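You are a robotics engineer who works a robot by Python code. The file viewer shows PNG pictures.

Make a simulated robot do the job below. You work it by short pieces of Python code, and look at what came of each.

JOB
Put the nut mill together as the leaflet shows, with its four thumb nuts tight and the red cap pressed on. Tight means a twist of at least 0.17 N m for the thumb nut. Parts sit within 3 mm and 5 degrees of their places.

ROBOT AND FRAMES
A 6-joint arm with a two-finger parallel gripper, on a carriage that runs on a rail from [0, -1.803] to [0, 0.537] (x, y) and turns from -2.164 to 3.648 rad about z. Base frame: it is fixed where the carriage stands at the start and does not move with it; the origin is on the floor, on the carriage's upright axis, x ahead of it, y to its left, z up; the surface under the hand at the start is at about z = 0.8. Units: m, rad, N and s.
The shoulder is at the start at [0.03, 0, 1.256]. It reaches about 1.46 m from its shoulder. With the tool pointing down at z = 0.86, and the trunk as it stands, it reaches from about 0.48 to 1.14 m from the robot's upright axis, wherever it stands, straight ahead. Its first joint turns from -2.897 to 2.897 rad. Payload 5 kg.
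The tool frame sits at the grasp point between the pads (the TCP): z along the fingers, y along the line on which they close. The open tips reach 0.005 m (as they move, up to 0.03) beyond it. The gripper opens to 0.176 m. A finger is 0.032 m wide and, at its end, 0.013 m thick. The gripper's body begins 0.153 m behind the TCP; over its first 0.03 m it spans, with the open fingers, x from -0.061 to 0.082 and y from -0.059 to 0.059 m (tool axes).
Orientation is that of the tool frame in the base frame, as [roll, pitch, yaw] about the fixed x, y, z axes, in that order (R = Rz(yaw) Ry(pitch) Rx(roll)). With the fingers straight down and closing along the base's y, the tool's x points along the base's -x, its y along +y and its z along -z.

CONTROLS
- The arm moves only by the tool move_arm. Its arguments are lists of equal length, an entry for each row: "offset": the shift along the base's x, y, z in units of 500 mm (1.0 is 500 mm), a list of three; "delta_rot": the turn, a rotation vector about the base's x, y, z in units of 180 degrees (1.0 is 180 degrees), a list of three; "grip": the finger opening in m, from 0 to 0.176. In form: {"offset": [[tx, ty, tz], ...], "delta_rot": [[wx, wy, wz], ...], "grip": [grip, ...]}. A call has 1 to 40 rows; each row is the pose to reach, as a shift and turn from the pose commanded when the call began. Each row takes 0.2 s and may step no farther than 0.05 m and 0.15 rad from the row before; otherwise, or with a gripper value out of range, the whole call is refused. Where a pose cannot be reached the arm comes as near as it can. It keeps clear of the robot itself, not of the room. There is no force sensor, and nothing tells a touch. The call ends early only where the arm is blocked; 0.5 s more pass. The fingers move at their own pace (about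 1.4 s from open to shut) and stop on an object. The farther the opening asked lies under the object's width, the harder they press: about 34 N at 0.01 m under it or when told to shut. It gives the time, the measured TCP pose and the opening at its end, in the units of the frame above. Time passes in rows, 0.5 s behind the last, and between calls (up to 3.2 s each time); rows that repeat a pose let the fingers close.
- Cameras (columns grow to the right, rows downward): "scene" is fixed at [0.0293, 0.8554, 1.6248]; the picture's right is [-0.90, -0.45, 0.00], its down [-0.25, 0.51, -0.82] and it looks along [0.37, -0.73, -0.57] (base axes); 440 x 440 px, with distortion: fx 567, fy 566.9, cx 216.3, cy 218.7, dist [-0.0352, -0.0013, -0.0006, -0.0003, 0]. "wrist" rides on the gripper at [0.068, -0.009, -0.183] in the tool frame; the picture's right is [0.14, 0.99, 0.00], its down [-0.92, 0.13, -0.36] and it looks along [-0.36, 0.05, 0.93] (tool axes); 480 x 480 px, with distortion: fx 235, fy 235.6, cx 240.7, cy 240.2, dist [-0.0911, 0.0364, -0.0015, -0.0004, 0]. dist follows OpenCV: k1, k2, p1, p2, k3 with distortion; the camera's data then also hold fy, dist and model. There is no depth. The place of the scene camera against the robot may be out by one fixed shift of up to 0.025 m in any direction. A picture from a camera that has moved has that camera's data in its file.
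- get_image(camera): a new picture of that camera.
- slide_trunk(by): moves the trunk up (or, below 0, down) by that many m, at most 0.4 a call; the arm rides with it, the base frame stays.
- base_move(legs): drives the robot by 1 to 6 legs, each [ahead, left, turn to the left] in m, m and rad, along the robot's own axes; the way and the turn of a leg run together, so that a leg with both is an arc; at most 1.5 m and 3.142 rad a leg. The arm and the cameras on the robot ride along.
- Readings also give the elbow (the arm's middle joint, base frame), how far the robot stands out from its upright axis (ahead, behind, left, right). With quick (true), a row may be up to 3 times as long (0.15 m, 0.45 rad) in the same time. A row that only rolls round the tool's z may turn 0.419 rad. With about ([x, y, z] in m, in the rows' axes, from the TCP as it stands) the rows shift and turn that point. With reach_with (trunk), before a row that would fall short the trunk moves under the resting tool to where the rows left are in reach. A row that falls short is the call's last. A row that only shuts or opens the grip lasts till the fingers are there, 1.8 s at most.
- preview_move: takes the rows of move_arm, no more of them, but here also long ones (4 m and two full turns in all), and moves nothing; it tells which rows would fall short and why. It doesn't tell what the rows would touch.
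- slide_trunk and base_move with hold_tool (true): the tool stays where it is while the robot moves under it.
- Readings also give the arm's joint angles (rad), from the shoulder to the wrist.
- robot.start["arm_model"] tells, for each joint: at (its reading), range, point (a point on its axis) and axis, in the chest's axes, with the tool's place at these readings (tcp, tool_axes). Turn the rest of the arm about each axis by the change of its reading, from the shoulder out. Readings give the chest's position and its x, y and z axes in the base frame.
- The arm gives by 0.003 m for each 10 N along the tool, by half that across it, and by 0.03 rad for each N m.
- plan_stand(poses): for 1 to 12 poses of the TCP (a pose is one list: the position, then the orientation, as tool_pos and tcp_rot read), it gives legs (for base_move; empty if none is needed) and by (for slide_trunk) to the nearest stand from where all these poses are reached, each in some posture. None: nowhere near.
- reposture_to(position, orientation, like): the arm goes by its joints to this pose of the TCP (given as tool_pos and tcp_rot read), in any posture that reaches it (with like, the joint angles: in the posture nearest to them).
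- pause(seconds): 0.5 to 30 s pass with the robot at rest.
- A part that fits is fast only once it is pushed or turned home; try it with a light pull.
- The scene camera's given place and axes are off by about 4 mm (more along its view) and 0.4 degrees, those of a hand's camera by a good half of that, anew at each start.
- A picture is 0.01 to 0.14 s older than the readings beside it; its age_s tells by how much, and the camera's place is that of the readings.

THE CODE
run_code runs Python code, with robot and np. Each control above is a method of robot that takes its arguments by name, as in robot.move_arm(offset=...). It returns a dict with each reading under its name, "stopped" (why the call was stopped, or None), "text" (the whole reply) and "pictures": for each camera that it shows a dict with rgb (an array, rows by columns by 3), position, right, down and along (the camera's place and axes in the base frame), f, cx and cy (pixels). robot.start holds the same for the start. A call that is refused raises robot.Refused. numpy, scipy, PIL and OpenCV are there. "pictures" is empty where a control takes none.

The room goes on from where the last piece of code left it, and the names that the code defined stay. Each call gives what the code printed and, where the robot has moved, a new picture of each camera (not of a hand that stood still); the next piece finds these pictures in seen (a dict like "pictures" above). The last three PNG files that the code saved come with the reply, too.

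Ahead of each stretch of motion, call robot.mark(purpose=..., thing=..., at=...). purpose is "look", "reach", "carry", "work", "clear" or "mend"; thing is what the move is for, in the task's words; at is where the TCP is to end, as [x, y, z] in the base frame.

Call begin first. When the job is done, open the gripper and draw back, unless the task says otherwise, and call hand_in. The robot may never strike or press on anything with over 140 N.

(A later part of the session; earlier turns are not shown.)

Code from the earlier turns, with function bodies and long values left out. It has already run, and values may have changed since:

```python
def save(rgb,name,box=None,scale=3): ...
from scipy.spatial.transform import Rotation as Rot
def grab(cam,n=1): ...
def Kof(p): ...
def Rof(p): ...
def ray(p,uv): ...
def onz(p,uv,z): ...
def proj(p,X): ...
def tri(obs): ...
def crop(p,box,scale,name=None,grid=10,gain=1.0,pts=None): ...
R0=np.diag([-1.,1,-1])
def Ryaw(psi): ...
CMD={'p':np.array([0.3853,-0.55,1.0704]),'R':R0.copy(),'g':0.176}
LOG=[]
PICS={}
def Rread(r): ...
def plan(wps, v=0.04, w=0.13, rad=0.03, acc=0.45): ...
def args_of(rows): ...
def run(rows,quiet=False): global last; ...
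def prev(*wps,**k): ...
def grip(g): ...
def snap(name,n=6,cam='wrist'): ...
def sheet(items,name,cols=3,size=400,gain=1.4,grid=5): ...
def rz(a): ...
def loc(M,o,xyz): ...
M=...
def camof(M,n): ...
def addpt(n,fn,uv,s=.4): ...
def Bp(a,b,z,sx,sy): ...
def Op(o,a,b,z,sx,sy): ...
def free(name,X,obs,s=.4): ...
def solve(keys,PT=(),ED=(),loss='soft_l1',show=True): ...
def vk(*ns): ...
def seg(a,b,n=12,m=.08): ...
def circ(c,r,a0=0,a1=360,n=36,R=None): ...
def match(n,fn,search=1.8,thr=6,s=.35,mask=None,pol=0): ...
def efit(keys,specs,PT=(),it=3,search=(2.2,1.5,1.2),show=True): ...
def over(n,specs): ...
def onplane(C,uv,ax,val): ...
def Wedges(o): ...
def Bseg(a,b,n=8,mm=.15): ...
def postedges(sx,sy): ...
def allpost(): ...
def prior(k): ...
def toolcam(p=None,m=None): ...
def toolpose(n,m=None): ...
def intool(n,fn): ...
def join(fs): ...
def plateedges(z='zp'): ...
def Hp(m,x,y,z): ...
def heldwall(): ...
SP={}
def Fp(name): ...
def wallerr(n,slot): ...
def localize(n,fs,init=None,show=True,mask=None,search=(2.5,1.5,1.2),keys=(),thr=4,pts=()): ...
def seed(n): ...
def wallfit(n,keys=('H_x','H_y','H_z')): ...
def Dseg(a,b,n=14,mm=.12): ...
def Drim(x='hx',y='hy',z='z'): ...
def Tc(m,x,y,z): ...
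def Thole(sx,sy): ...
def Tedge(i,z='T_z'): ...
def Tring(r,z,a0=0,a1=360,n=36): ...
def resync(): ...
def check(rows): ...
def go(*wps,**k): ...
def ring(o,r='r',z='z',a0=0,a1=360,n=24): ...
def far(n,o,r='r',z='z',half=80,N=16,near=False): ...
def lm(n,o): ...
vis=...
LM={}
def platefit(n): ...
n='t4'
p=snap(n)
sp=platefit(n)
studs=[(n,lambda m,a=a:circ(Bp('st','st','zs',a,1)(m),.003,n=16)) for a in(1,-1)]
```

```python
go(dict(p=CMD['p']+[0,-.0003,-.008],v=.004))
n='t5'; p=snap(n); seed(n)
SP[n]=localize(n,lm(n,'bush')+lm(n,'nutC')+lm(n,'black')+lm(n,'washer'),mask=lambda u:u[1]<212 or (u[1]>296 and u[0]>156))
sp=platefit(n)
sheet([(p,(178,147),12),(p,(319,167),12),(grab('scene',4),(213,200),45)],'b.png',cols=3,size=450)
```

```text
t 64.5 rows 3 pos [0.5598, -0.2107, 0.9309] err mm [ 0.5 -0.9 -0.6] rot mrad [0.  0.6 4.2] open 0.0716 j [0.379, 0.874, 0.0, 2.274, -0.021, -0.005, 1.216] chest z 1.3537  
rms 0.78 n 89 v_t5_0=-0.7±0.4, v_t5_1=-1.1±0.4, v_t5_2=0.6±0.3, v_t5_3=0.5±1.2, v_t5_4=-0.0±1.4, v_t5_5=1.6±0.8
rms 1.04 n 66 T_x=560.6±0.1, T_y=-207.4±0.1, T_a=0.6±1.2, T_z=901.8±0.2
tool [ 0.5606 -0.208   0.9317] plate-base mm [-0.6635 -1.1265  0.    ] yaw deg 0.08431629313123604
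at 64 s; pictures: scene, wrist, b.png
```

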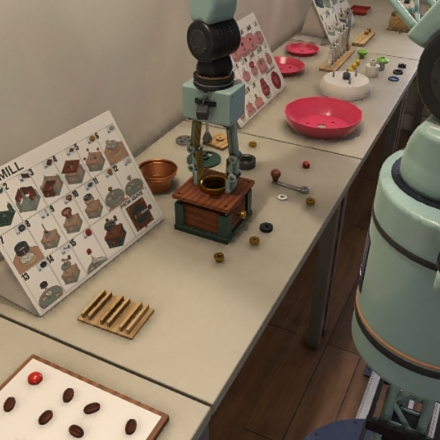

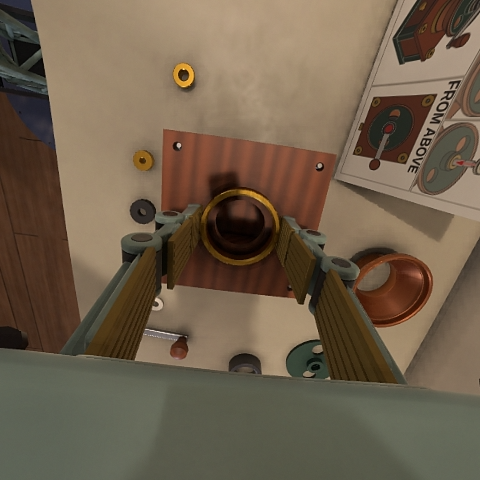

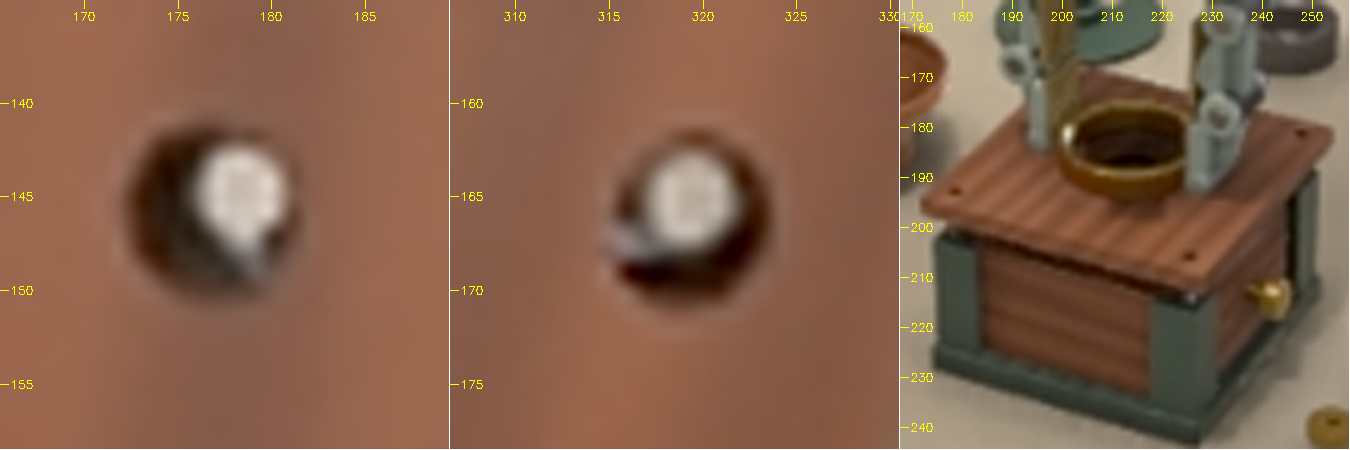

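```python
go(dict(p=CMD['p']+[.0004,.0008,-.0138],v=.006))
robot.mark(purpose='clear',thing='top plate',at=[CMD['p'][0],CMD['p'][1],.96])
n='t6'; p=snap(n); seed(n)
SP[n]=localize(n,lm(n,'bush')+lm(n,'nutC')+lm(n,'black'),mask=lambda u:u[1]<212)
sp=platefit(n)
sheet([(p,(178,147),14),(p,(319,167),14),(grab('scene',4),(213,200),45)],'b.png',cols=3,size=450)
```

```text
t 65.5 rows 3 pos [0.5598, -0.2088, 0.9186] err mm [0.1 0.2 0.9] rot mrad [0.  0.6 4.2] open 0.0716 j [0.377, 0.897, 0.0, 2.267, -0.005, -0.023, 1.204] chest z 1.3537  
rms 0.75 n 75 v_t6_0=1.5±0.5, v_t6_1=-0.7±0.5, v_t6_2=-0.3±0.4, v_t6_3=0.1±1.4, v_t6_4=-1.0±1.6, v_t6_5=2.1±1.1
rms 1.11 n 65 T_x=561.5±0.1, T_y=-206.8±0.1, T_a=1.7±1.2, T_z=889.1±0.2
tool [ 0.5614 -0.2074  0.9188] plate-base mm [ 0.235  -0.5019  0.    ] yaw deg 0.1461799531303202
at 65 s; pictures: scene, wrist, b.png
```

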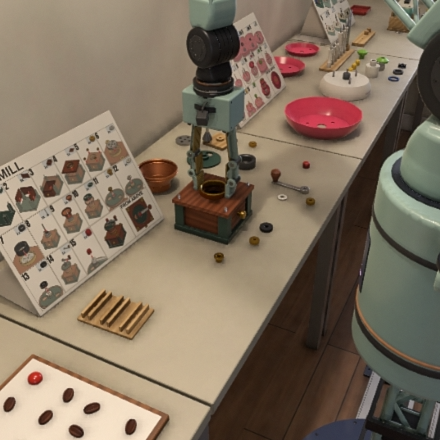

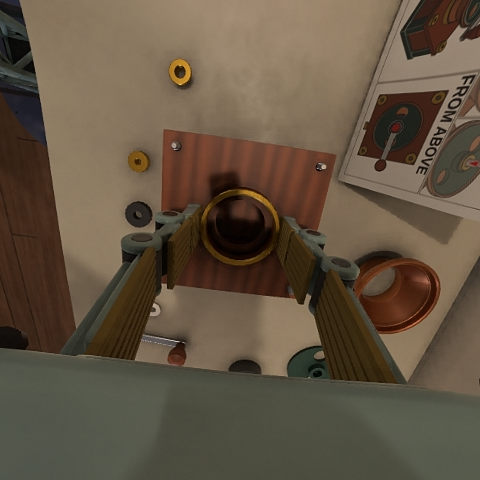

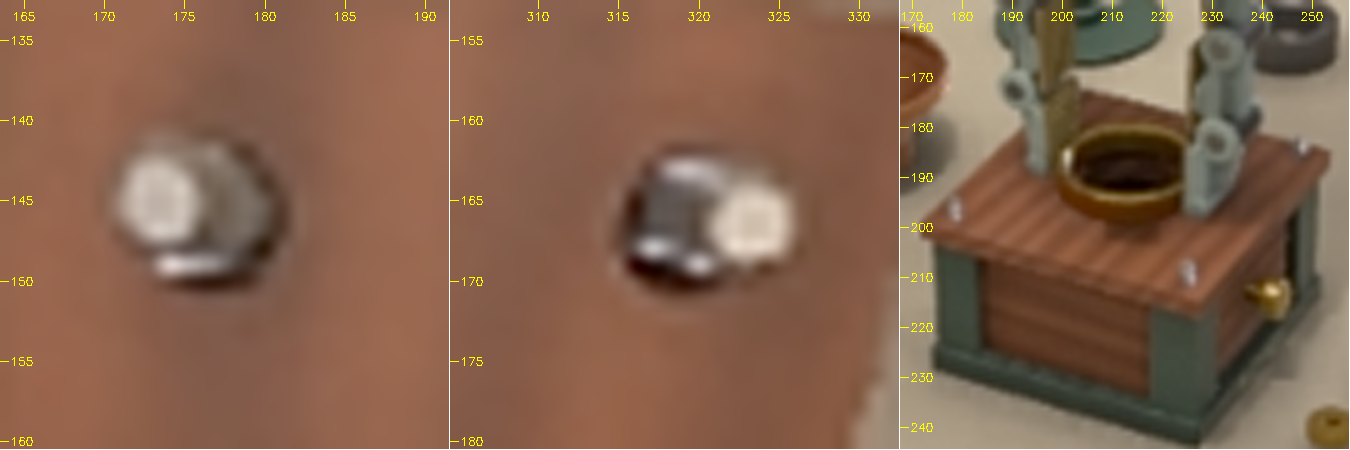

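```python
grip(.084); n='t7'; p=snap(n); seed(n)
SP[n]=localize(n,lm(n,'bush')+lm(n,'nutC')+lm(n,'black'),mask=lambda u:u[1]<205)
sp=platefit(n)
X,e=tri([(camof(M,'w1c'),(111,111)),(camof(M,'b1'),(164,329.5)),(camof(M,'sc0'),(157,168))]); print(X,e)
M.update(hop_x=X[0],hop_y=X[1],hop_z=X[2],hop_r=.056,hop_ri=.05,hop_h=.024,hop_zh=.82,hop_rb=.032)
LM['hop']=[(n,far(n,'hop',half=85,N=24)) for n in ('w1c','w1e','b1','d3','t3','t6')]
efit(['hop_x','hop_y','hop_z','hop_r'],LM['hop'],search=(5,3,1.5))
sheet([(PICS[n],proj(camof(M,n),Fp('hop')(M)),h,over(n,LM['hop']+[('sc0',ring('hop'))])) for n,h in [('w1c',65),('b1',50),('t3',55),('sc0',30)]],'a.png',cols=2,size=600)
sheet([(PICS['w2c'],(55,285),60),(PICS['w2d'],(55,285),60),(PICS['w2c'],(95,100),60),(PICS['w2c'],(72,212),40)],'b.png',cols=2,size=600)
```

```text
t 66.2 rows 1 pos [0.5599, -0.2087, 0.9183] err mm [0.2 0.3 0.6] rot mrad [0.  2.6 4.2] open 0.0844 j [0.377, 0.899, 0.0, 2.267, -0.007, -0.021, 1.206] chest z 1.3537  
rms 0.79 n 68 v_t7_0=1.7±0.5, v_t7_1=-0.7±0.5, v_t7_2=-0.7±0.4, v_t7_3=0.2±1.4, v_t7_4=-1.1±1.7, v_t7_5=2.3±1.3
rms 1.03 n 65 T_x=561.6±0.1, T_y=-206.8±0.1, T_a=3.7±1.3, T_z=888.2±0.2
tool [ 0.5615 -0.2073  0.9182] plate-base mm [ 0.3135 -0.4793  0.    ] yaw deg 0.2589065018577645
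[ 0.7789 -0.2942  0.8522] [array([0.4, 1.3]), array([-1.5,  2.4]), array([0.7, 1.1])]
rms 1.78 n 132 hop_x=781.5±0.3, hop_y=-293.5±0.1, hop_z=852.1±0.3, hop_r=55.5±0.1
at 66 s; pictures: scene, wrist, a.png, b.png
```

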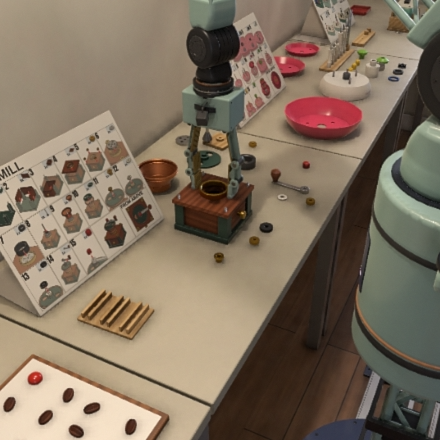

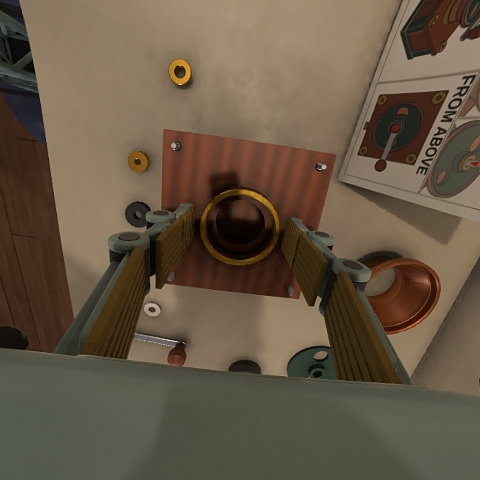

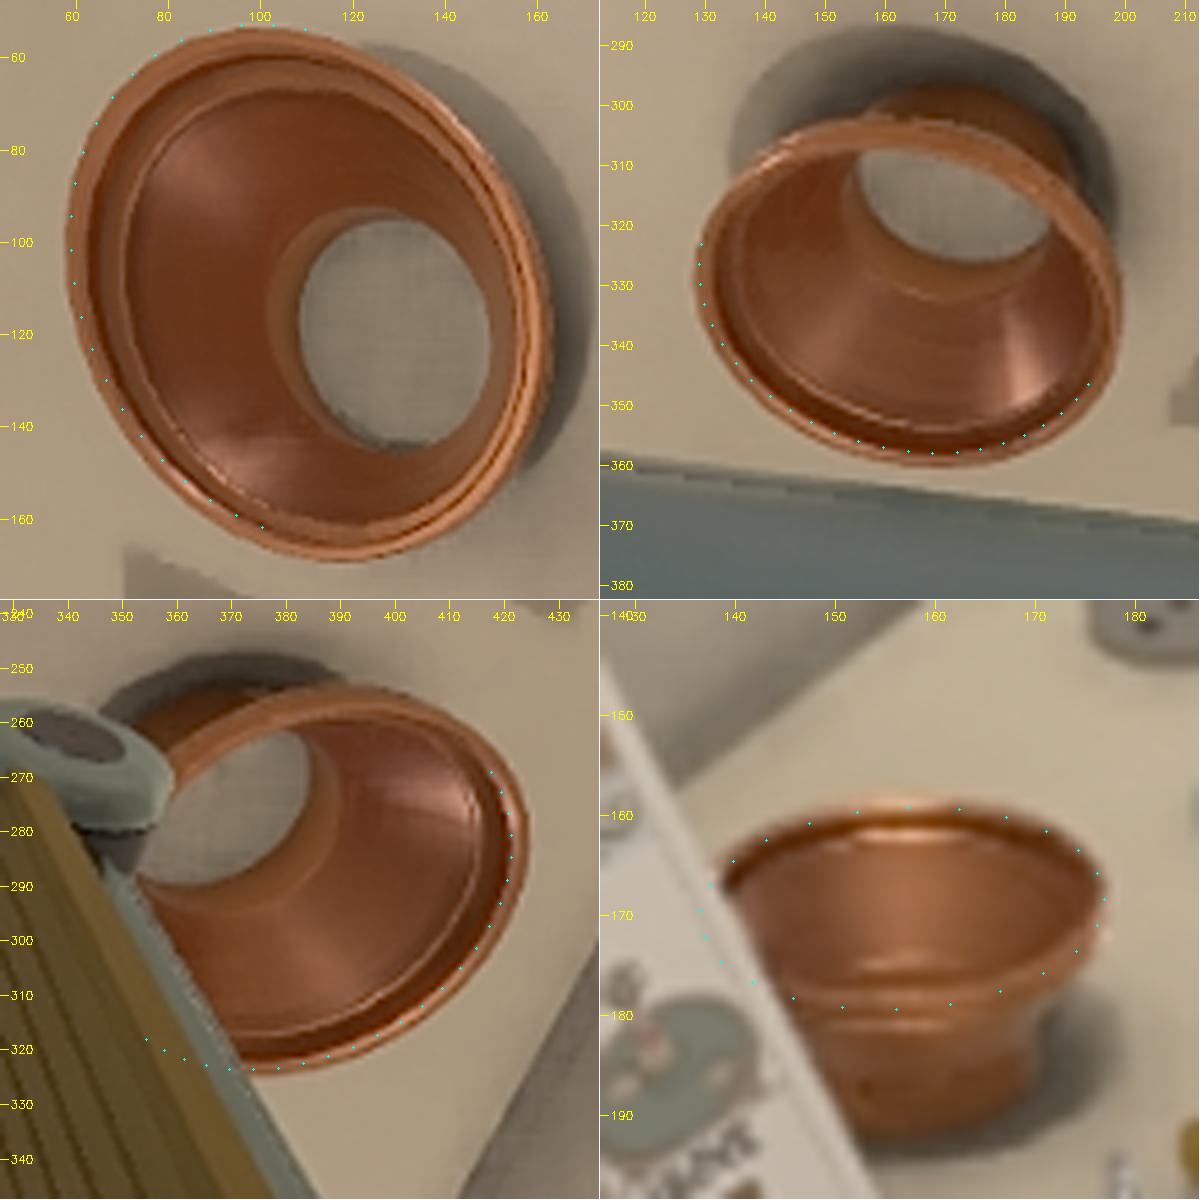

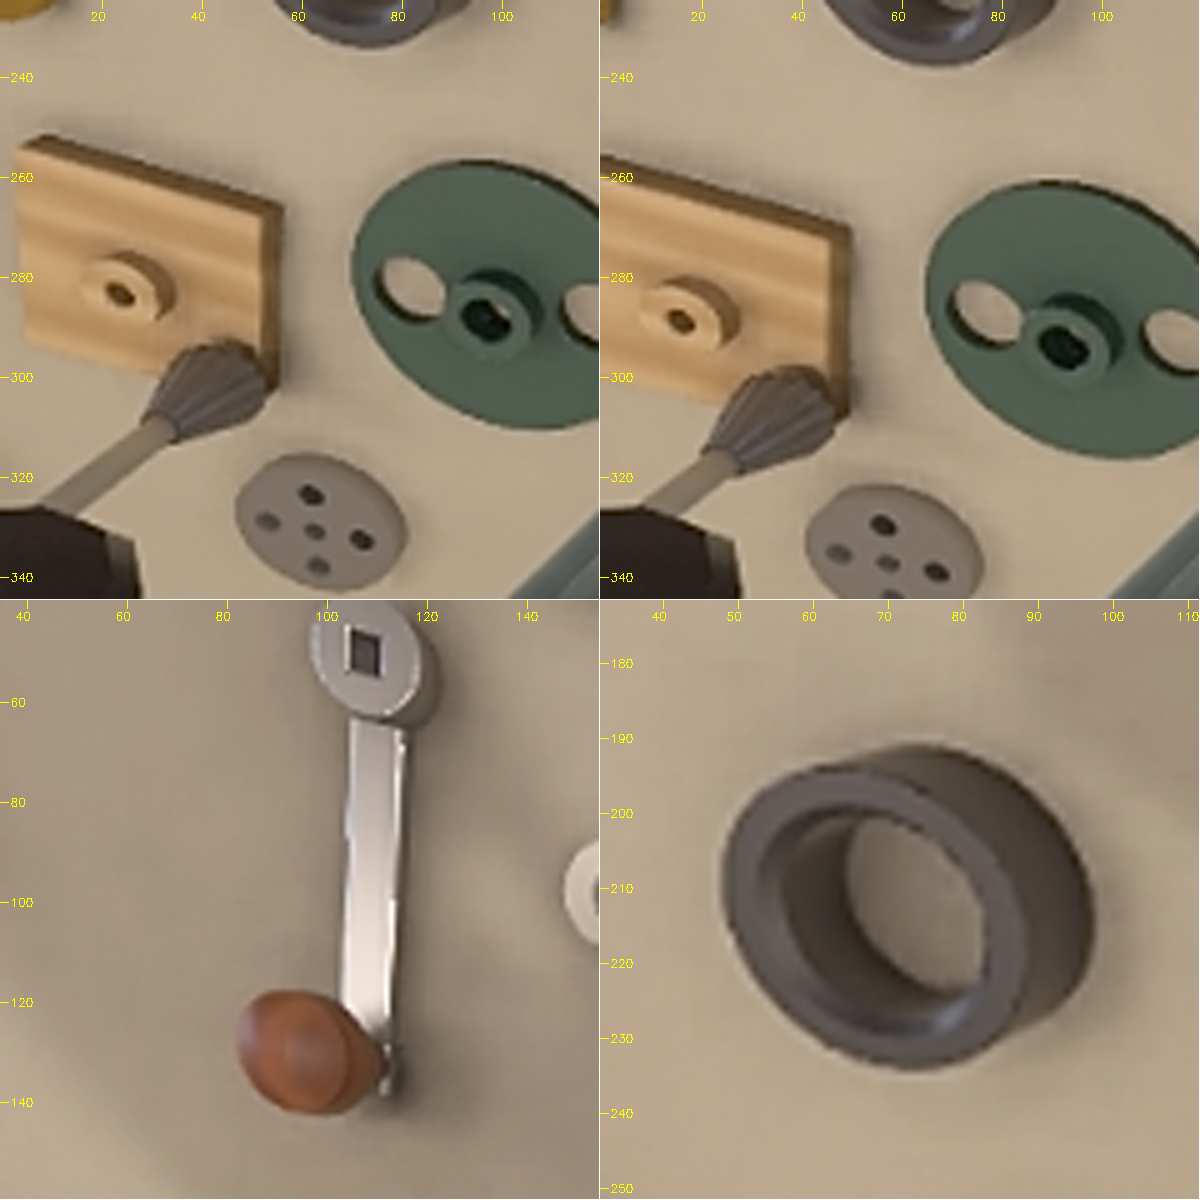

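```python
OFF=np.array([.0012,.0015,.0005])
Tnow={k:M[k] for k in M if k.startswith('T_')}
tg=Fp('nutC')(M)*[1,1,0]+[0,0,.852]-OFF
robot.mark(purpose='reach',thing='thumb nut',at=[tg[0],tg[1],.8325])
c=CMD['p'].copy()
go(dict(p=[c[0],c[1],.948],g=.084),dict(p=[tg[0]+.005,tg[1],.948],yaw=-15,g=.042,w=.145),dict(p=[tg[0],tg[1],.90],yaw=0),dict(p=tg,v=.025),rad=.012)
def intoolfit(n,o,fs,keys='xy',mask=None,search=(4,2,1.2)):
    # fit a round part in this one view, return its place in the tool frame
    sp=[(n,join(fs),dict(mask=mask))]; efit([o+'_'+k for k in keys],sp,search=search)
    t,R=toolpose(n); X=Fp(o)(M); q=(X-t)@R; print(o,'in tool mm',q*1e3,'world delta',(X-t)*1e3,'tool',t)
    return q,sp
n='nC1'; p=snap(n); seed(n)
SP[n]=localize(n,lm(n,'bush')+lm(n,'nutC')+lm(n,'black')+lm(n,'washer'))
q,sp=intoolfit(n,'nutC',lm(n,'nutC'))
sheet([(p,(240,215),35,over(n,sp)),(grab('scene',4),(250,230),30)],'a.png',cols=2,size=600)
```

```text
t 69.4 rows 16 pos [0.4362, -0.1706, 0.9221] err mm [ 3.6 -0.3 70.6] rot mrad [  -2.8   -3.8 -129.6] open 0.0702 j [0.4, 0.908, 0.0, 2.543, 0.0, -0.314, -0.269] chest z 1.3537 STOP: stopped in row 14: the arm was blocked; the commanded pose is now the measured one
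time: 69.4
tool_pos: [0.4362, -0.1706, 0.9221]
tcp_rot: [-3.139, 0.004, 3.012]
opening: 0.0702
joint angles: [0.4, 0.908, 0.0, 2.543, 0.0, -0.314, -0.269]
elbow: [0.5284, -0.2087, 1.717]
joints allow a turn about the tool's z of: [3.142, -2.618]
trunk travel left (down, up): [-0.32, 0.03]
robot x, y, heading: [0.0016, -0.0017, -0.001]
stands out: [0.621, 0.247, 0.767, 2.033]
chest position: [-0.0003, 0.0005, 1.3537]
chest axes: [[1.0, 0.0, -0.0002], [0.0, 1.0, 0.0001], [0.0002, -0.0001, 1.0]]
stopped in row 14: the arm was blocked; the commanded pose is now the measured one
Traceback (most recent call last):
  File "code42", line 7, in <module>
    go(dict(p=[c[0],c[1],.948],g=.084),dict(p=[tg[0]+.005,tg[1],.948],yaw=-15,g=.042,w=.145),dict(p=[tg[0],tg[1],.90],yaw=0),dict(p=tg,v=.025),rad=.012)
    ~~^^^^^^^^^^^^^^^^^^^^^^^^^^^^^^^^^^^^^^^^^^^^^^^^^^^^^^^^^^^^^^^^^^^^^^^^^^^^^^^^^^^^^^^^^^^^^^^^^^^^^^^^^^^^^^^^^^^^^^^^^^^^^^^^^^^^^^^^^^^^^^^^^^
  File "code33", line 15, in go
    r=run(rows)
  File "code4", line 57, in run
    if r['stopped']: print(r['text']); raise RuntimeError('stopped')
                                       ^^^^^^^^^^^^^^^^^^^^^^^^^^^^^
RuntimeError: stopped
at 69 s; pictures: scene, wrist
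```

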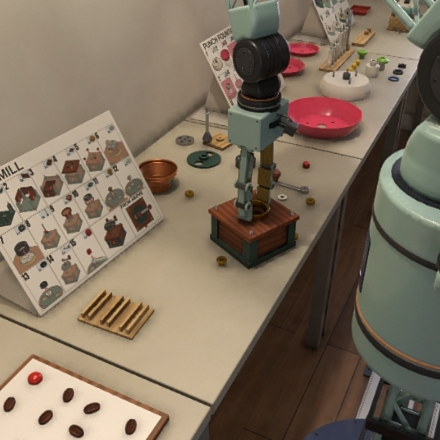

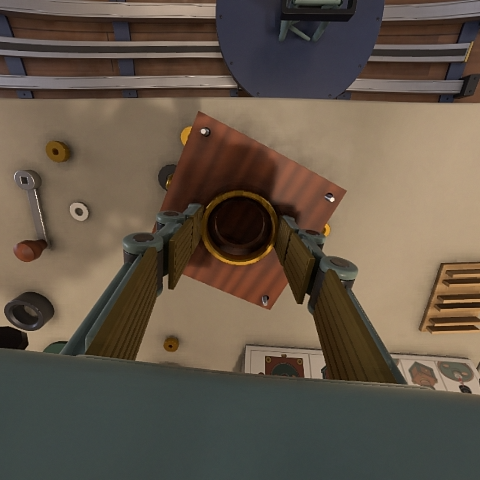

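```python
resync(); CMD['g']=.042
n='x1'; p=snap(n,8); PICS['sc5']=grab('scene',10)
sheet([(PICS['sc5'],(256,225),55),(p,(245,205),120)],'a.png',cols=2,size=800,gain=1.6)
crop(PICS['sc5'],(205,215,305,285),12,'b.png',gain=1.8)
crop(p,(140,100,230,215),9,'c.png',gain=1.5)
for i,(c,r) in enumerate(LOG[-2:]): print(r['text'][:200])
```

```text
resync [ 0.4364 -0.1713  0.9223] [-0.0026 -0.0043 -0.1297]
time: 66.2
tool_pos: [0.5599, -0.2087, 0.9183]
tcp_rot: [-3.139, 0.0, 1.568]
opening: 0.0844
joint angles: [0.377, 0.899, 0.0, 2.267, -0.007, -0.021, 1.206]
elbow: [0.5316, -0.1946, 1.7248]
joints all
time: 69.4
tool_pos: [0.4362, -0.1706, 0.9221]
tcp_rot: [-3.139, 0.004, 3.012]
opening: 0.0702
joint angles: [0.4, 0.908, 0.0, 2.543, 0.0, -0.314, -0.269]
elbow: [0.5284, -0.2087, 1.717]
joints allow
at 69 s; pictures: a.png, b.png, c.png
```

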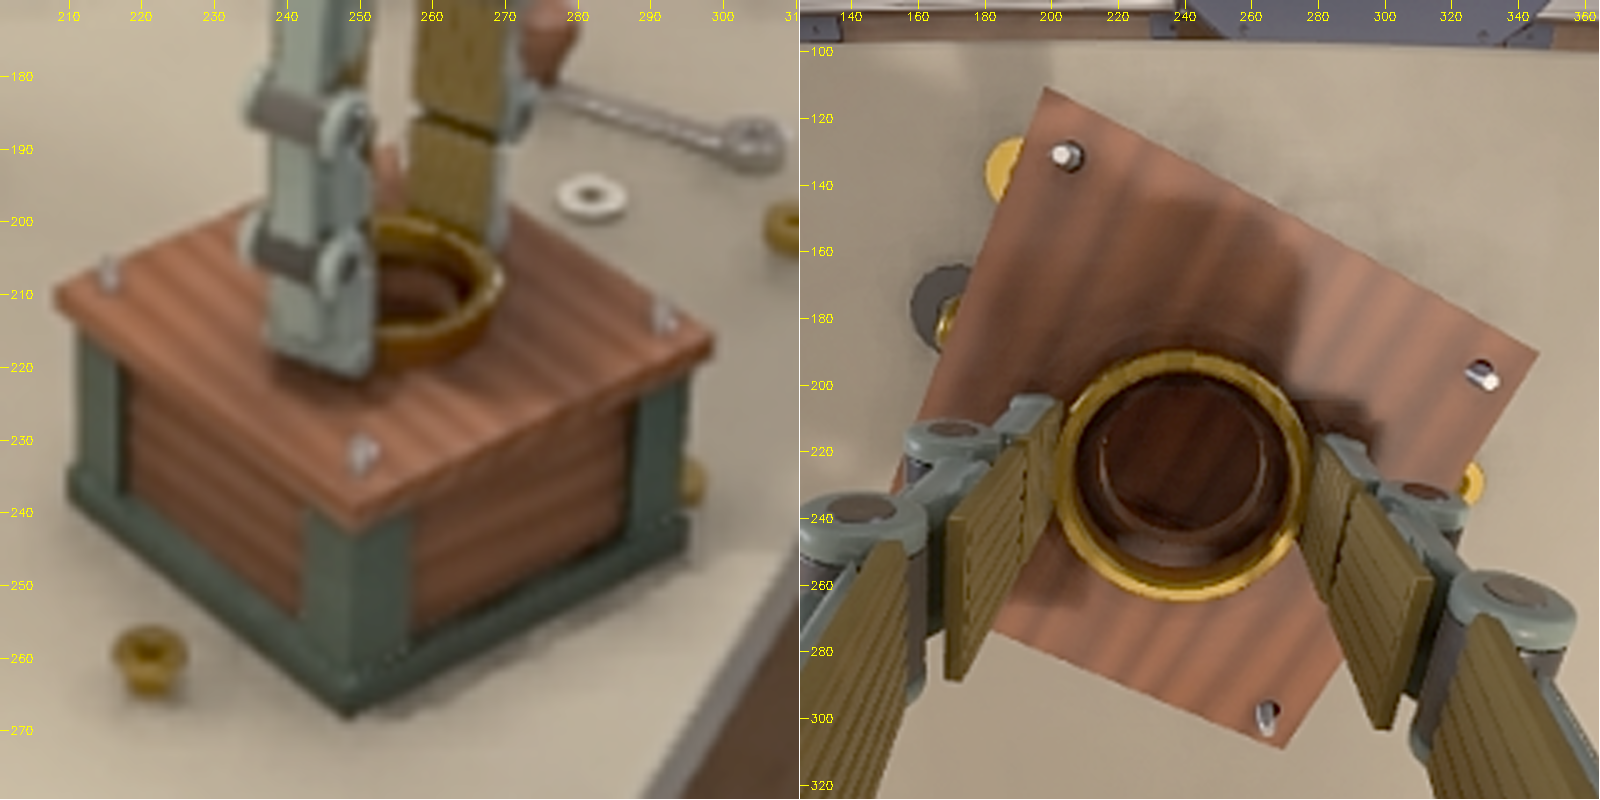

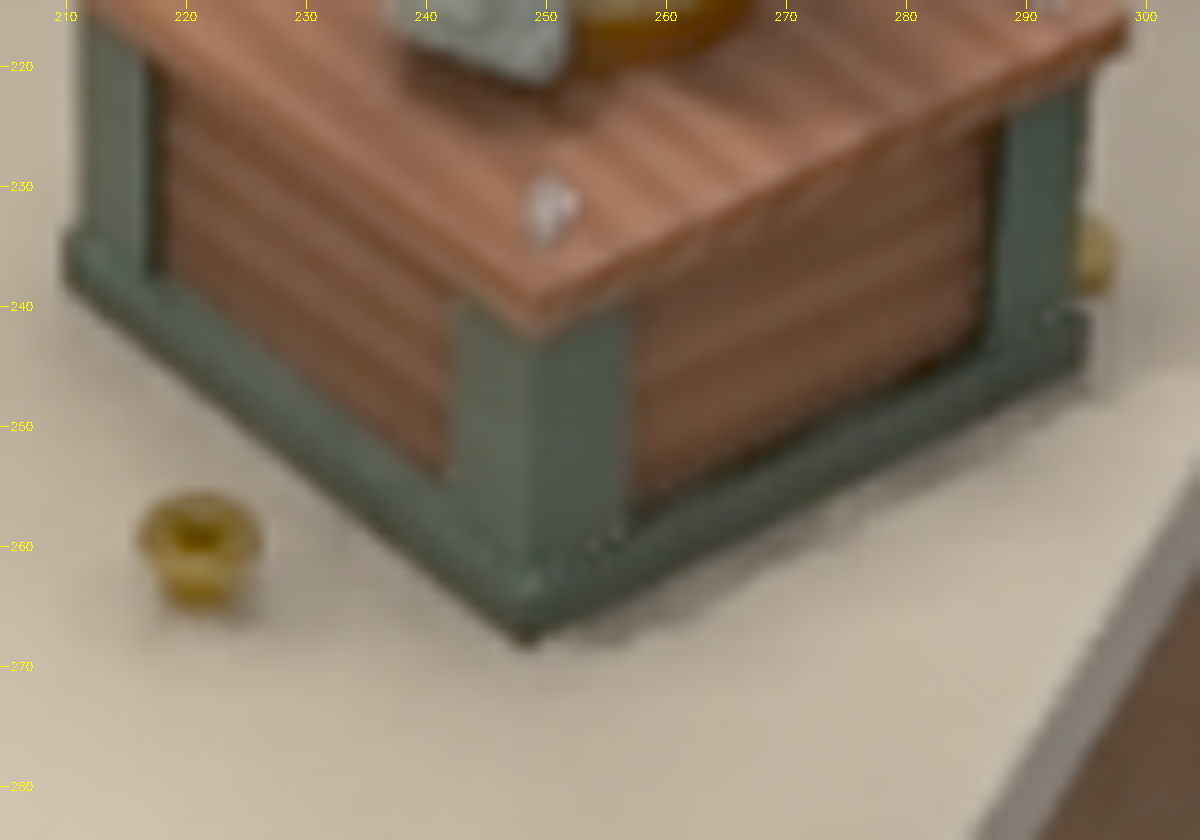

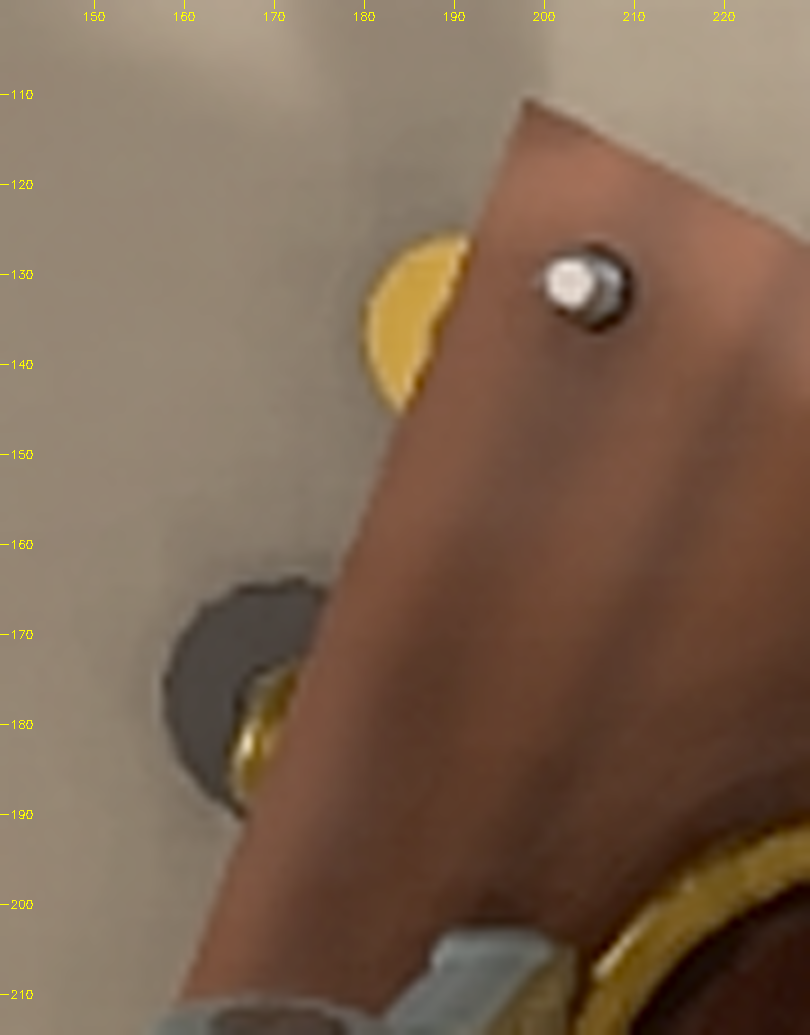

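```python
B0={k:M[k] for k in ('B_x','B_y','B_a')}
n='x1'; seed(n)
SP[n]=localize(n,lm(n,'washer')+lm(n,'nutB')+lm(n,'nutD'))
C=camof(M,n); a=onz(C,(205,131.5),.8882); b=onz(C,(329,196.5),.8882); c=onz(C,(265,298.5),.8882); print(a,b,c)
cen=(a+c)/2; ang=np.arctan2(*(b-a)[1::-1])-np.pi/2; print(cen,np.degrees(ang))
M.update(T_x=cen[0],T_y=cen[1],T_a=ang+np.pi/2,T_z=.8882,T_zr=.9003)
sp=[(n,join([Tedge(i) for i in range(4)]),dict(mask=lambda u:u[1]<200 or 185<u[0]<285))]
efit(['T_x','T_y','T_a','T_z'],sp,search=(3,2,1.2)); print(np.degrees(M['T_a']),toolpose(n)[0])
for o,uv in [('nutC',(191,137)),('black',(171.5,177.5)),('bush',(320,229))]:
    X=onz(C,uv,M[o+'_z']); M[o+'_x'],M[o+'_y']=X[:2]
efit(['nutC_x','nutC_y'],[(n,ring('nutC',n=36),dict(mask=lambda u:u[0]<186))],search=(4,2,1)); efit(['black_x','black_y'],[(n,ring('black',n=36),dict(mask=lambda u:u[0]<168))],search=(4,2,1))
X=onz(camof(M,'sc0'),(221.2,258.8),M['bush_z']); M['bush_x'],M['bush_y']=X[:2]; print('bush',X)
def clear(cx,cy,a):
    out=[]
    for o in ('nutC','black','bush','nutD'):
        q=(Fp(o)(M)-[cx,cy,0])@rz(a); d=np.abs(q[:2])-.0736; out.append((np.linalg.norm(np.maximum(d,0))+min(d.max(),0)-M[o+'_r'])*1e3)
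    return np.round(out,1)
for f in np.linspace(0,1,11):
    g=np.clip((f-.2)/.8,0,1)
    print(round(f,1),clear(M['T_x']+(B0['B_x']-M['T_x'])*f,M['T_y']+(B0['B_y']-M['T_y'])*f,M['T_a']*(1-g)))
sheet([(p,(245,205),120,over(n,sp+[(n,ring(o)) for o in ('nutC','black','bush')]))],'a.png',cols=1,size=800,gain=1.6)
```

```text
rms 0.92 n 96 v_x1_0=0.9±0.6, v_x1_1=2.0±0.6, v_x1_2=-1.2±0.5, v_x1_3=-0.9±1.5, v_x1_4=1.9±1.4, v_x1_5=-0.4±1.0
[ 0.3559 -0.1987  0.8882] [ 0.4104 -0.0852  0.8882] [ 0.5238 -0.1402  0.8882]
[ 0.4398 -0.1694  0.8882] -25.67506949182357
rms 0.34 n 45 T_x=439.4±0.1, T_y=-169.1±0.1, T_a=1119.2±1.3, T_z=887.3±0.2
64.12303946071437 [ 0.438  -0.1691  0.9212]
rms 0.54 n 14 nutC_x=357.2±0.2, nutC_y=-225.7±0.1
rms 0.4 n 18 black_x=404.0±0.2, black_y=-254.0±0.1
bush [ 0.4674 -0.0603  0.8179]
0.0 [  1.4   1.9  25.2 176.4]
0.1 [  3.4   3.9  23.3 163.8]
0.2 [  5.4   5.9  21.3 151.2]
0.3 [ 18.5  11.4   9.9 137.3]
0.4 [ 33.1  18.4  13.7 120.2]
0.5 [ 48.6  26.5  33.9 100.5]
0.6 [64.4 35.3 50.3 80.2]
0.7 [80.  44.3 61.7 62. ]
0.8 [94.7 53.  67.5 46.4]
0.9 [107.8  60.9  67.4  34.6]
1.0 [118.6  67.3  63.9  28.2]
at 69 s; pictures: a.png
```

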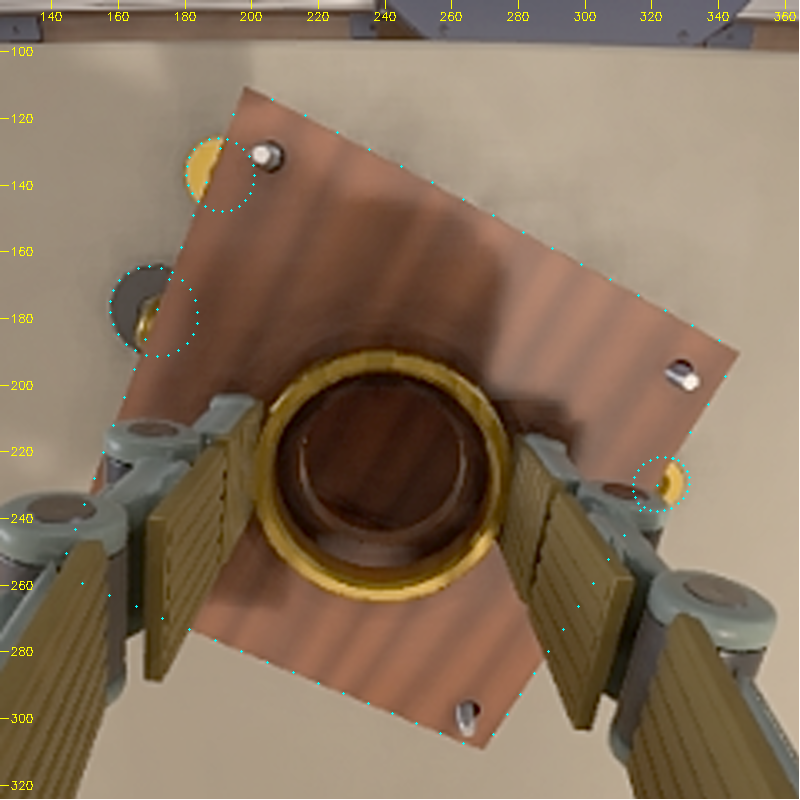

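```python
for f in np.linspace(0,1,11):
    g=np.clip((f-.05)/.95,0,1)
    print(round(f,1),clear(M['T_x']+(B0['B_x']-M['T_x'])*f,M['T_y']+(B0['B_y']-M['T_y'])*f,M['T_a']*(1-g)))
t,R=toolpose('x1'); d=Tc(M,0,0,0)-t; d[2]=0
goal=np.array([B0['B_x'],B0['B_y'],0])-rz(-M['T_a'])@d
y0=np.degrees(Rot.from_matrix(CMD['R']@R0.T).as_rotvec()[2]); y1=y0-np.degrees(M['T_a'])
c=CMD['p'].copy(); tg=c+(goal-t)*[1,1,0]; tg[2]=c[2]-.0005
robot.mark(purpose='mend',thing='nut mill',at=tg.tolist())
go(dict(p=c+(tg-c)*.05,v=.008),dict(p=tg,yaw=y1,v=.012,w=.1),acc=.15)
n='x2'; p=snap(n); seed(n); PICS['sc6']=grab('scene',8)
SP[n]=localize(n,lm(n,'washer')+lm(n,'nutB')+[far(n,'hop',half=60,N=8)],mask=lambda u:u[1]<240 or u[0]<100)
t,R=toolpose(n); M.update(T_x=t[0],T_y=t[1],T_a=0.,T_z=.8878)
sp=[(n,join([Tedge(i) for i in range(4)]),dict(mask=lambda u:u[1]<200 or 185<u[0]<285))]
efit(['T_x','T_y','T_a','T_z'],sp,search=(5,3,1.2)); print('tool',t,'plate-home',(Tc(M,0,0,0)-loc(M,'B',[0,0,0]))*1e3,np.degrees(M['T_a']))
sheet([(p,(245,205),120,over(n,sp)),(PICS['sc6'],(213,205),48),(PICS['sc4'],(213,205),48)],'a.png',cols=3,size=550,gain=1.6)
```

```text
0.0 [  1.4   1.9  25.2 176.4]
0.1 [  6.8   4.2  21.  163.5]
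0.2 [ 17.    7.9  11.3 148.3]
0.3 [ 28.6  13.1   5.3 130.9]
0.4 [ 41.2  19.5  22.7 111.8]
0.5 [54.7 27.  39.4 93. ]
0.6 [68.5 35.2 52.5 75.5]
0.7 [82.3 43.7 61.5 59.7]
0.8 [95.5 52.2 66.1 46. ]
0.9 [107.8  60.2  66.1  35.2]
1.0 [118.6  67.3  63.9  28.2]
t 73.2 rows 17 pos [0.5546, -0.2054, 0.9235] err mm [-4.4  1.8  1.7] rot mrad [ 2.6  1.5 23.2] open 0.0697 j [0.375, 0.89, 0.0, 2.278, -0.103, -0.023, 0.955] chest z 1.3537  
rms 0.6 n 40 v_x2_0=0.4±0.7, v_x2_1=0.4±0.9, v_x2_2=-0.9±1.0, v_x2_3=0.5±1.4, v_x2_4=-0.5±1.4, v_x2_5=0.0±1.4
rms 0.41 n 45 T_x=556.3±0.1, T_y=-202.9±0.1, T_a=97.0±1.4, T_z=888.1±0.2
tool [ 0.5567 -0.2041  0.9219] plate-home [-4.9849  3.3917  0.    ] 5.559361203875649
at 73 s; pictures: scene, wrist, a.png
```

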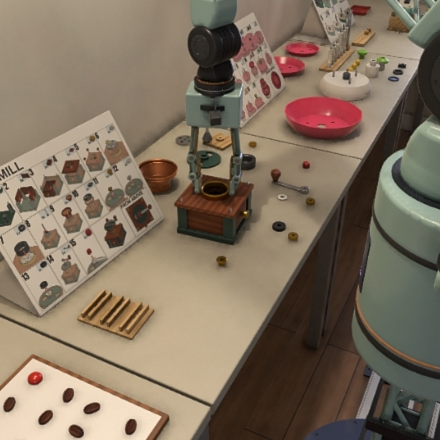

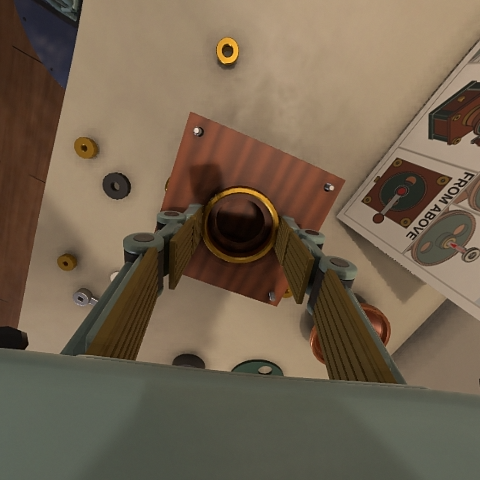

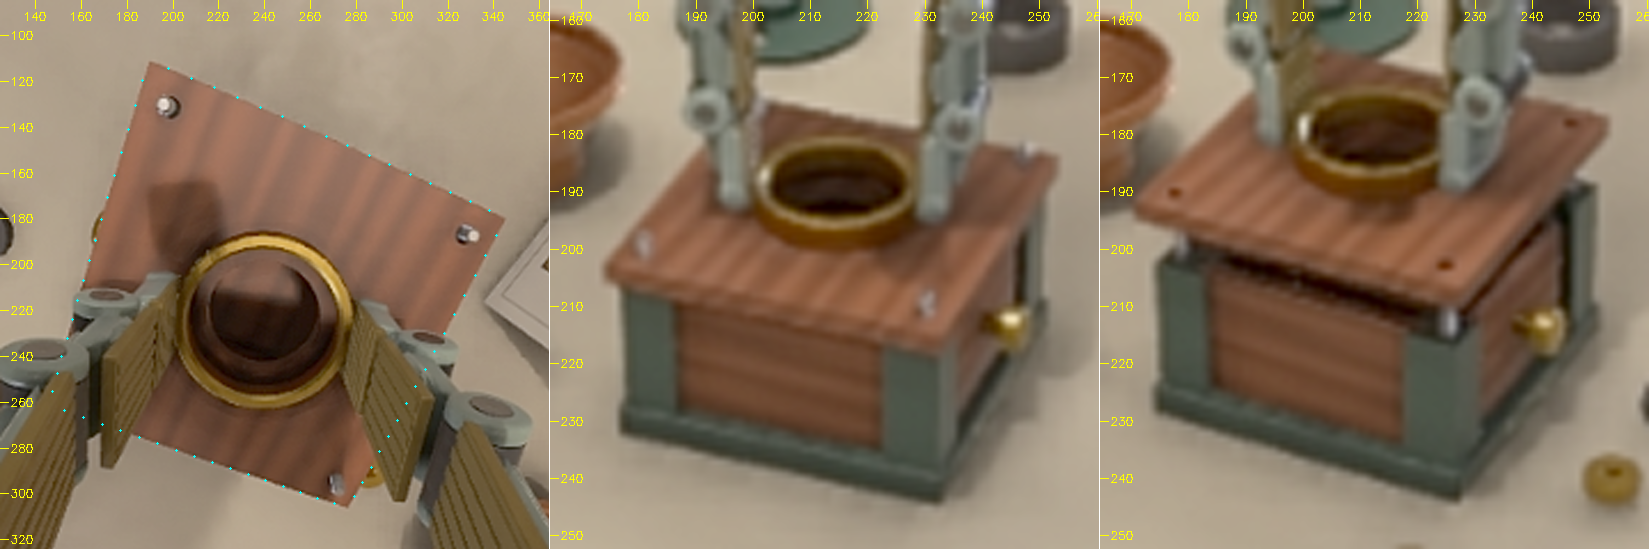

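```python
tg=CMD['p']+[.0052,-.0036,.0005]
robot.mark(purpose='mend',thing='nut mill',at=tg.tolist())
go(dict(p=tg,yaw=y1-5.8,v=.003,w=.04),acc=.15)
def platefit2(n,search=(5,3,1.2),mask=lambda u:u[1]<200 or 185<u[0]<285):
    sp=[(n,join([Tedge(i) for i in range(4)]),dict(mask=mask))]
    efit(['T_x','T_y','T_a'],sp,search=search); print('tool',toolpose(n)[0],'plate-home',(Tc(M,0,0,0)-[B0['B_x'],B0['B_y'],0])*1e3,np.degrees(M['T_a'])); return sp
n='x3'; p=snap(n); seed(n); PICS['sc6']=grab('scene',8)
SP[n]=localize(n,lm(n,'washer')+lm(n,'nutB')+[far(n,'hop',half=60,N=8)],mask=lambda u:u[1]<240 or u[0]<100)
t,R=toolpose(n); M.update(T_x=t[0],T_y=t[1]+.001,T_a=0.,T_z=.888)
sp=platefit2(n)
sheet([(p,(245,205),120,over(n,sp)),(PICS['sc6'],(213,205),48),(PICS['sc4'],(213,205),48)],'a.png',cols=3,size=550,gain=1.6)
```

```text
t 74.7 rows 5 pos [0.5629, -0.2103, 0.9228] err mm [-1.3  0.5  0.5] rot mrad [-1.3 -3.  23.5] open 0.0698 j [0.377, 0.892, 0.0, 2.264, -0.079, -0.016, 1.028] chest z 1.3537  
rms 0.53 n 40 v_x3_0=-0.0±0.7, v_x3_1=-0.0±0.8, v_x3_2=0.1±0.9, v_x3_3=-0.0±1.4, v_x3_4=0.0±1.4, v_x3_5=-0.0±1.4
rms 0.74 n 44 T_x=562.9±0.1, T_y=-206.2±0.1, T_a=10.7±1.4
tool [ 0.563  -0.2077  0.922 ] plate-home [1.5964 0.1165 0.    ] 0.610772747078643
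at 75 s; pictures: scene, wrist, a.png
```

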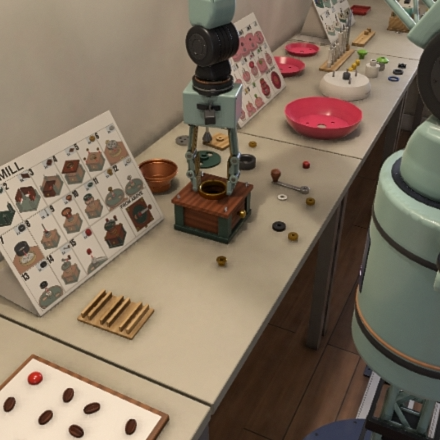

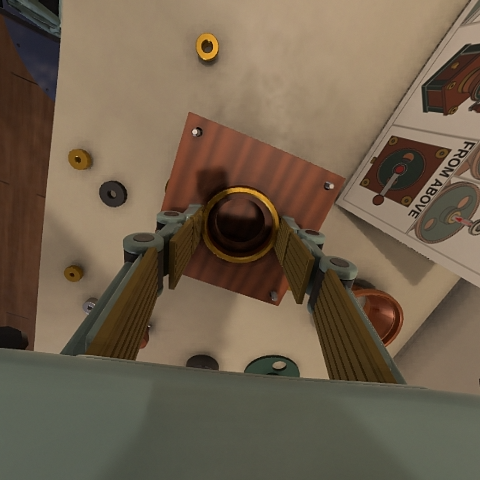

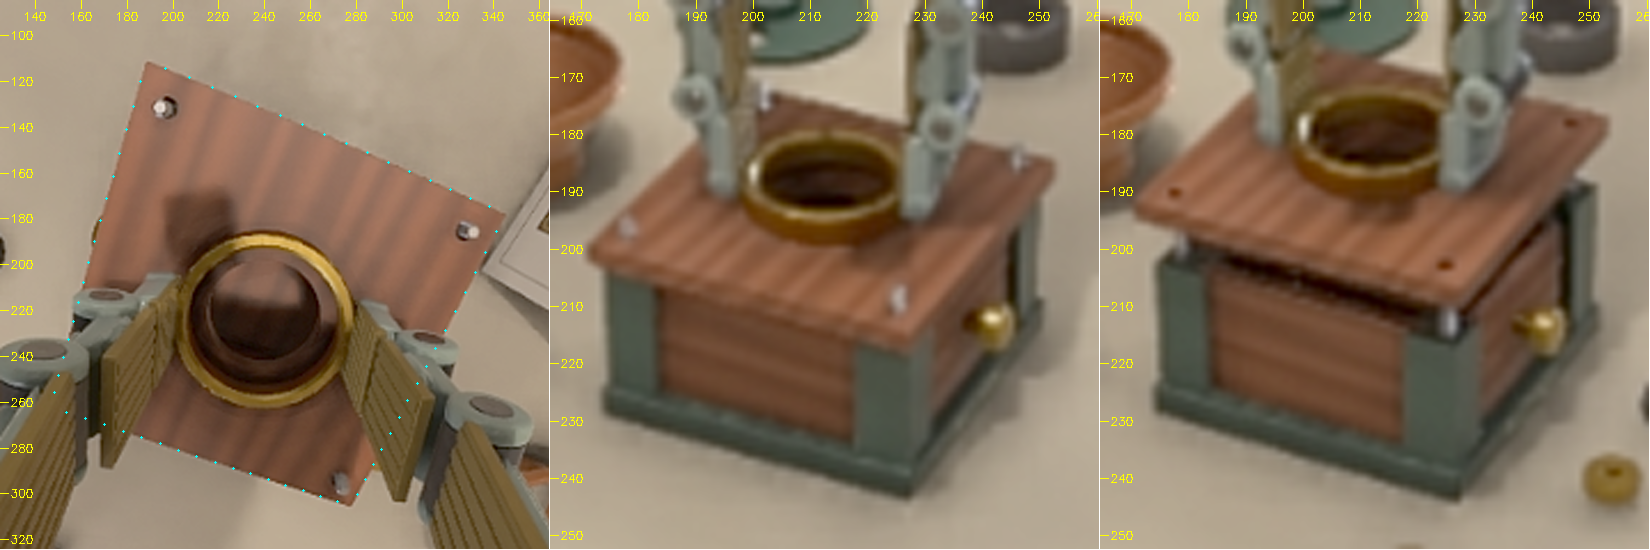

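```python
_plan=plan
def plan(wps,**k):
    rows=_plan(wps,**k); g=[CMD['g']]*2+[r[2] for r in rows]
    # a change of the opening waits two rows, so the arm has really got there; the last row has the last opening
    out=[(r[0],r[1],g[i]) for i,r in enumerate(rows)]
    out[-1]=rows[-1]
    return out
robot.mark(purpose='clear',thing='nut mill',at=[.563,-.208,.96])
grip(.092); n='x4'; p=snap(n); seed(n)
SP[n]=localize(n,lm(n,'washer')+lm(n,'nutB')+[far(n,'hop',half=60,N=8)],mask=lambda u:u[1]<240 or u[0]<100)
sp=platefit2(n,search=(3,2,1.2))
for o in ('nutC','black','bush'):
    ns=['x3','x4','x2']
    if o=='bush':
        X=onz(camof(M,'x3'),(207,46),M['bush_z']); M['bush_x'],M['bush_y']=X[:2]
    LM[o]=[(n_,join(lm(n_,o))) for n_ in ns]; efit([o+'_x',o+'_y'],LM[o],search=(4,2,1.2))
tg=Fp('nutD')(M)*[1,1,0]+[0,0,.855]-OFF
robot.mark(purpose='reach',thing='thumb nut',at=[tg[0],tg[1],.8325])
c=CMD['p'].copy()
w=[dict(p=[c[0],c[1],.965]),dict(p=[tg[0],tg[1],.96],yaw=0,g=.042,w=.145),dict(p=tg,v=.03)]
for r in plan(w,rad=.015): print(r[0],r[2])
```

```text
t 75.2 rows 1 pos [0.5648, -0.2111, 0.9227] err mm [ 0.6 -0.3  0.4] rot mrad [-0.1  0.6  2.4] open 0.0924 j [0.375, 0.89, 0.0, 2.258, -0.058, -0.005, 1.03] chest z 1.3537  
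rms 0.62 n 40 v_x4_0=1.2±0.8, v_x4_1=0.3±0.9, v_x4_2=-0.7±1.0, v_x4_3=0.4±1.4, v_x4_4=-0.7±1.5, v_x4_5=0.3±1.5
rms 0.84 n 45 T_x=564.0±0.1, T_y=-206.3±0.1, T_a=12.5±1.4
tool [ 0.5664 -0.2093  0.9225] plate-home [2.7161 0.0161 0.    ] 0.7143080292403682
rms 1.23 n 86 nutC_x=358.3±0.1, nutC_y=-225.5±0.1
rms 0.75 n 86 black_x=404.9±0.1, black_y=-253.4±0.1
rms 1.24 n 86 bush_x=469.0±0.1, bush_y=-62.6±0.1
[ 0.5642 -0.2108  0.9311] 0.092
[ 0.5653 -0.2115  0.9574] 0.092
[ 0.5742 -0.2176  0.9644] 0.092
[ 0.5857 -0.2255  0.964 ] 0.092
[ 0.5973 -0.2334  0.9635] 0.042
[ 0.6089 -0.2413  0.963 ] 0.042
[ 0.6205 -0.2493  0.9624] 0.042
[ 0.6322 -0.2572  0.9619] 0.042
[ 0.6438 -0.2651  0.9614] 0.042
[ 0.6554 -0.2731  0.9608] 0.042
[ 0.6663 -0.2805  0.9595] 0.042
[ 0.6734 -0.2853  0.9482] 0.042
[ 0.6735 -0.2854  0.9186] 0.042
[ 0.6735 -0.2854  0.8889] 0.042
[ 0.6735 -0.2854  0.8633] 0.042
[ 0.6735 -0.2854  0.8545] 0.042
at 75 s; pictures: scene, wrist
```

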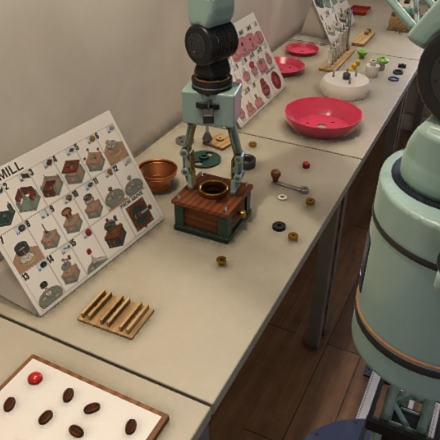

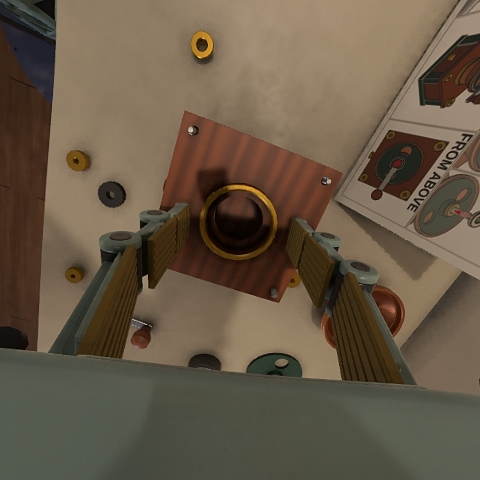

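```python
go(*w,rad=.015)
def intoolfit(n,o,fs,keys='xy',mask=None,search=(4,2,1.2)):
    sp=[(n,join(fs),dict(mask=mask))]; efit([o+'_'+k for k in keys],sp,search=search)
    t,R=toolpose(n); X=Fp(o)(M); q=(X-t)@R; print(o,'in tool mm',q*1e3,'world delta',(X-t)*1e3,'tool',t)
    return q,sp
n='nD1'; p=snap(n); seed(n); PICS['sc7']=grab('scene',10)
SP[n]=localize(n,lm(n,'nutD')+lm(n,'washer')+lm(n,'nutB'))
q,sp=intoolfit(n,'nutD',lm(n,'nutD'))
# where the base stands now, against the first scene picture
bs=[Bseg(('-hb','hb','zt'),('hb','hb','zt'),20,.05),Bseg(('-hb','-hb','zt'),('-hb','hb','zt'),20,.05),Bseg(('ho','ho',.825),('ho','ho',.87),10),Bseg(('hi','ho',.825),('hi','ho',.87),10),Bseg(('-hi','ho',.825),('-hi','ho',.87),10),Bseg(('-ho','-ho',.825),('-ho','-ho',.87),10)]
res={}
for s_ in ('sc4','sc7'):
    M.update(B0); efit(['B_x','B_y','B_a'],[(s_,join(bs))],search=(1.5,1.2,1)); res[s_]=np.array([M[k] for k in B0])
dB=res['sc7']-res['sc4']; print('base moved by',dB*1e3)
for k,d in zip(B0,dB): M[k]=B0[k]+d
sheet([(p,(240,215),35,over(n,sp)),(PICS['sc7'],(205,195),45)],'a.png',cols=2,size=600)
```

```text
t 78.9 rows 16 pos [0.6722, -0.2857, 0.8559] err mm [-1.3 -0.3  1.4] rot mrad [ 7.6  4.  -1.6] open 0.0421 j [0.421, 1.038, 0.0, 1.934, 0.037, 0.176, -0.454] chest z 1.3537  
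rms 0.65 n 40 v_nD1_0=-0.3±0.6, v_nD1_1=-0.1±0.4, v_nD1_2=-1.6±1.4, v_nD1_3=-0.1±1.4, v_nD1_4=0.3±1.5, v_nD1_5=-0.0±1.5
rms 0.7 n 30 nutD_x=674.7±0.1, nutD_y=-284.0±0.1
nutD in tool mm [-1.0214 -0.4598 38.9164] world delta [  0.9096  -0.1509 -38.9216] tool [ 0.6738 -0.2838  0.8525]
rms 0.45 n 82 B_x=561.0±0.2, B_y=-205.3±0.3, B_a=-4.1±2.6
rms 0.57 n 83 B_x=563.0±0.2, B_y=-205.1±0.3, B_a=19.6±2.6
base moved by [ 1.9203  0.2473 23.69  ]
at 79 s; pictures: scene, wrist, a.png
```

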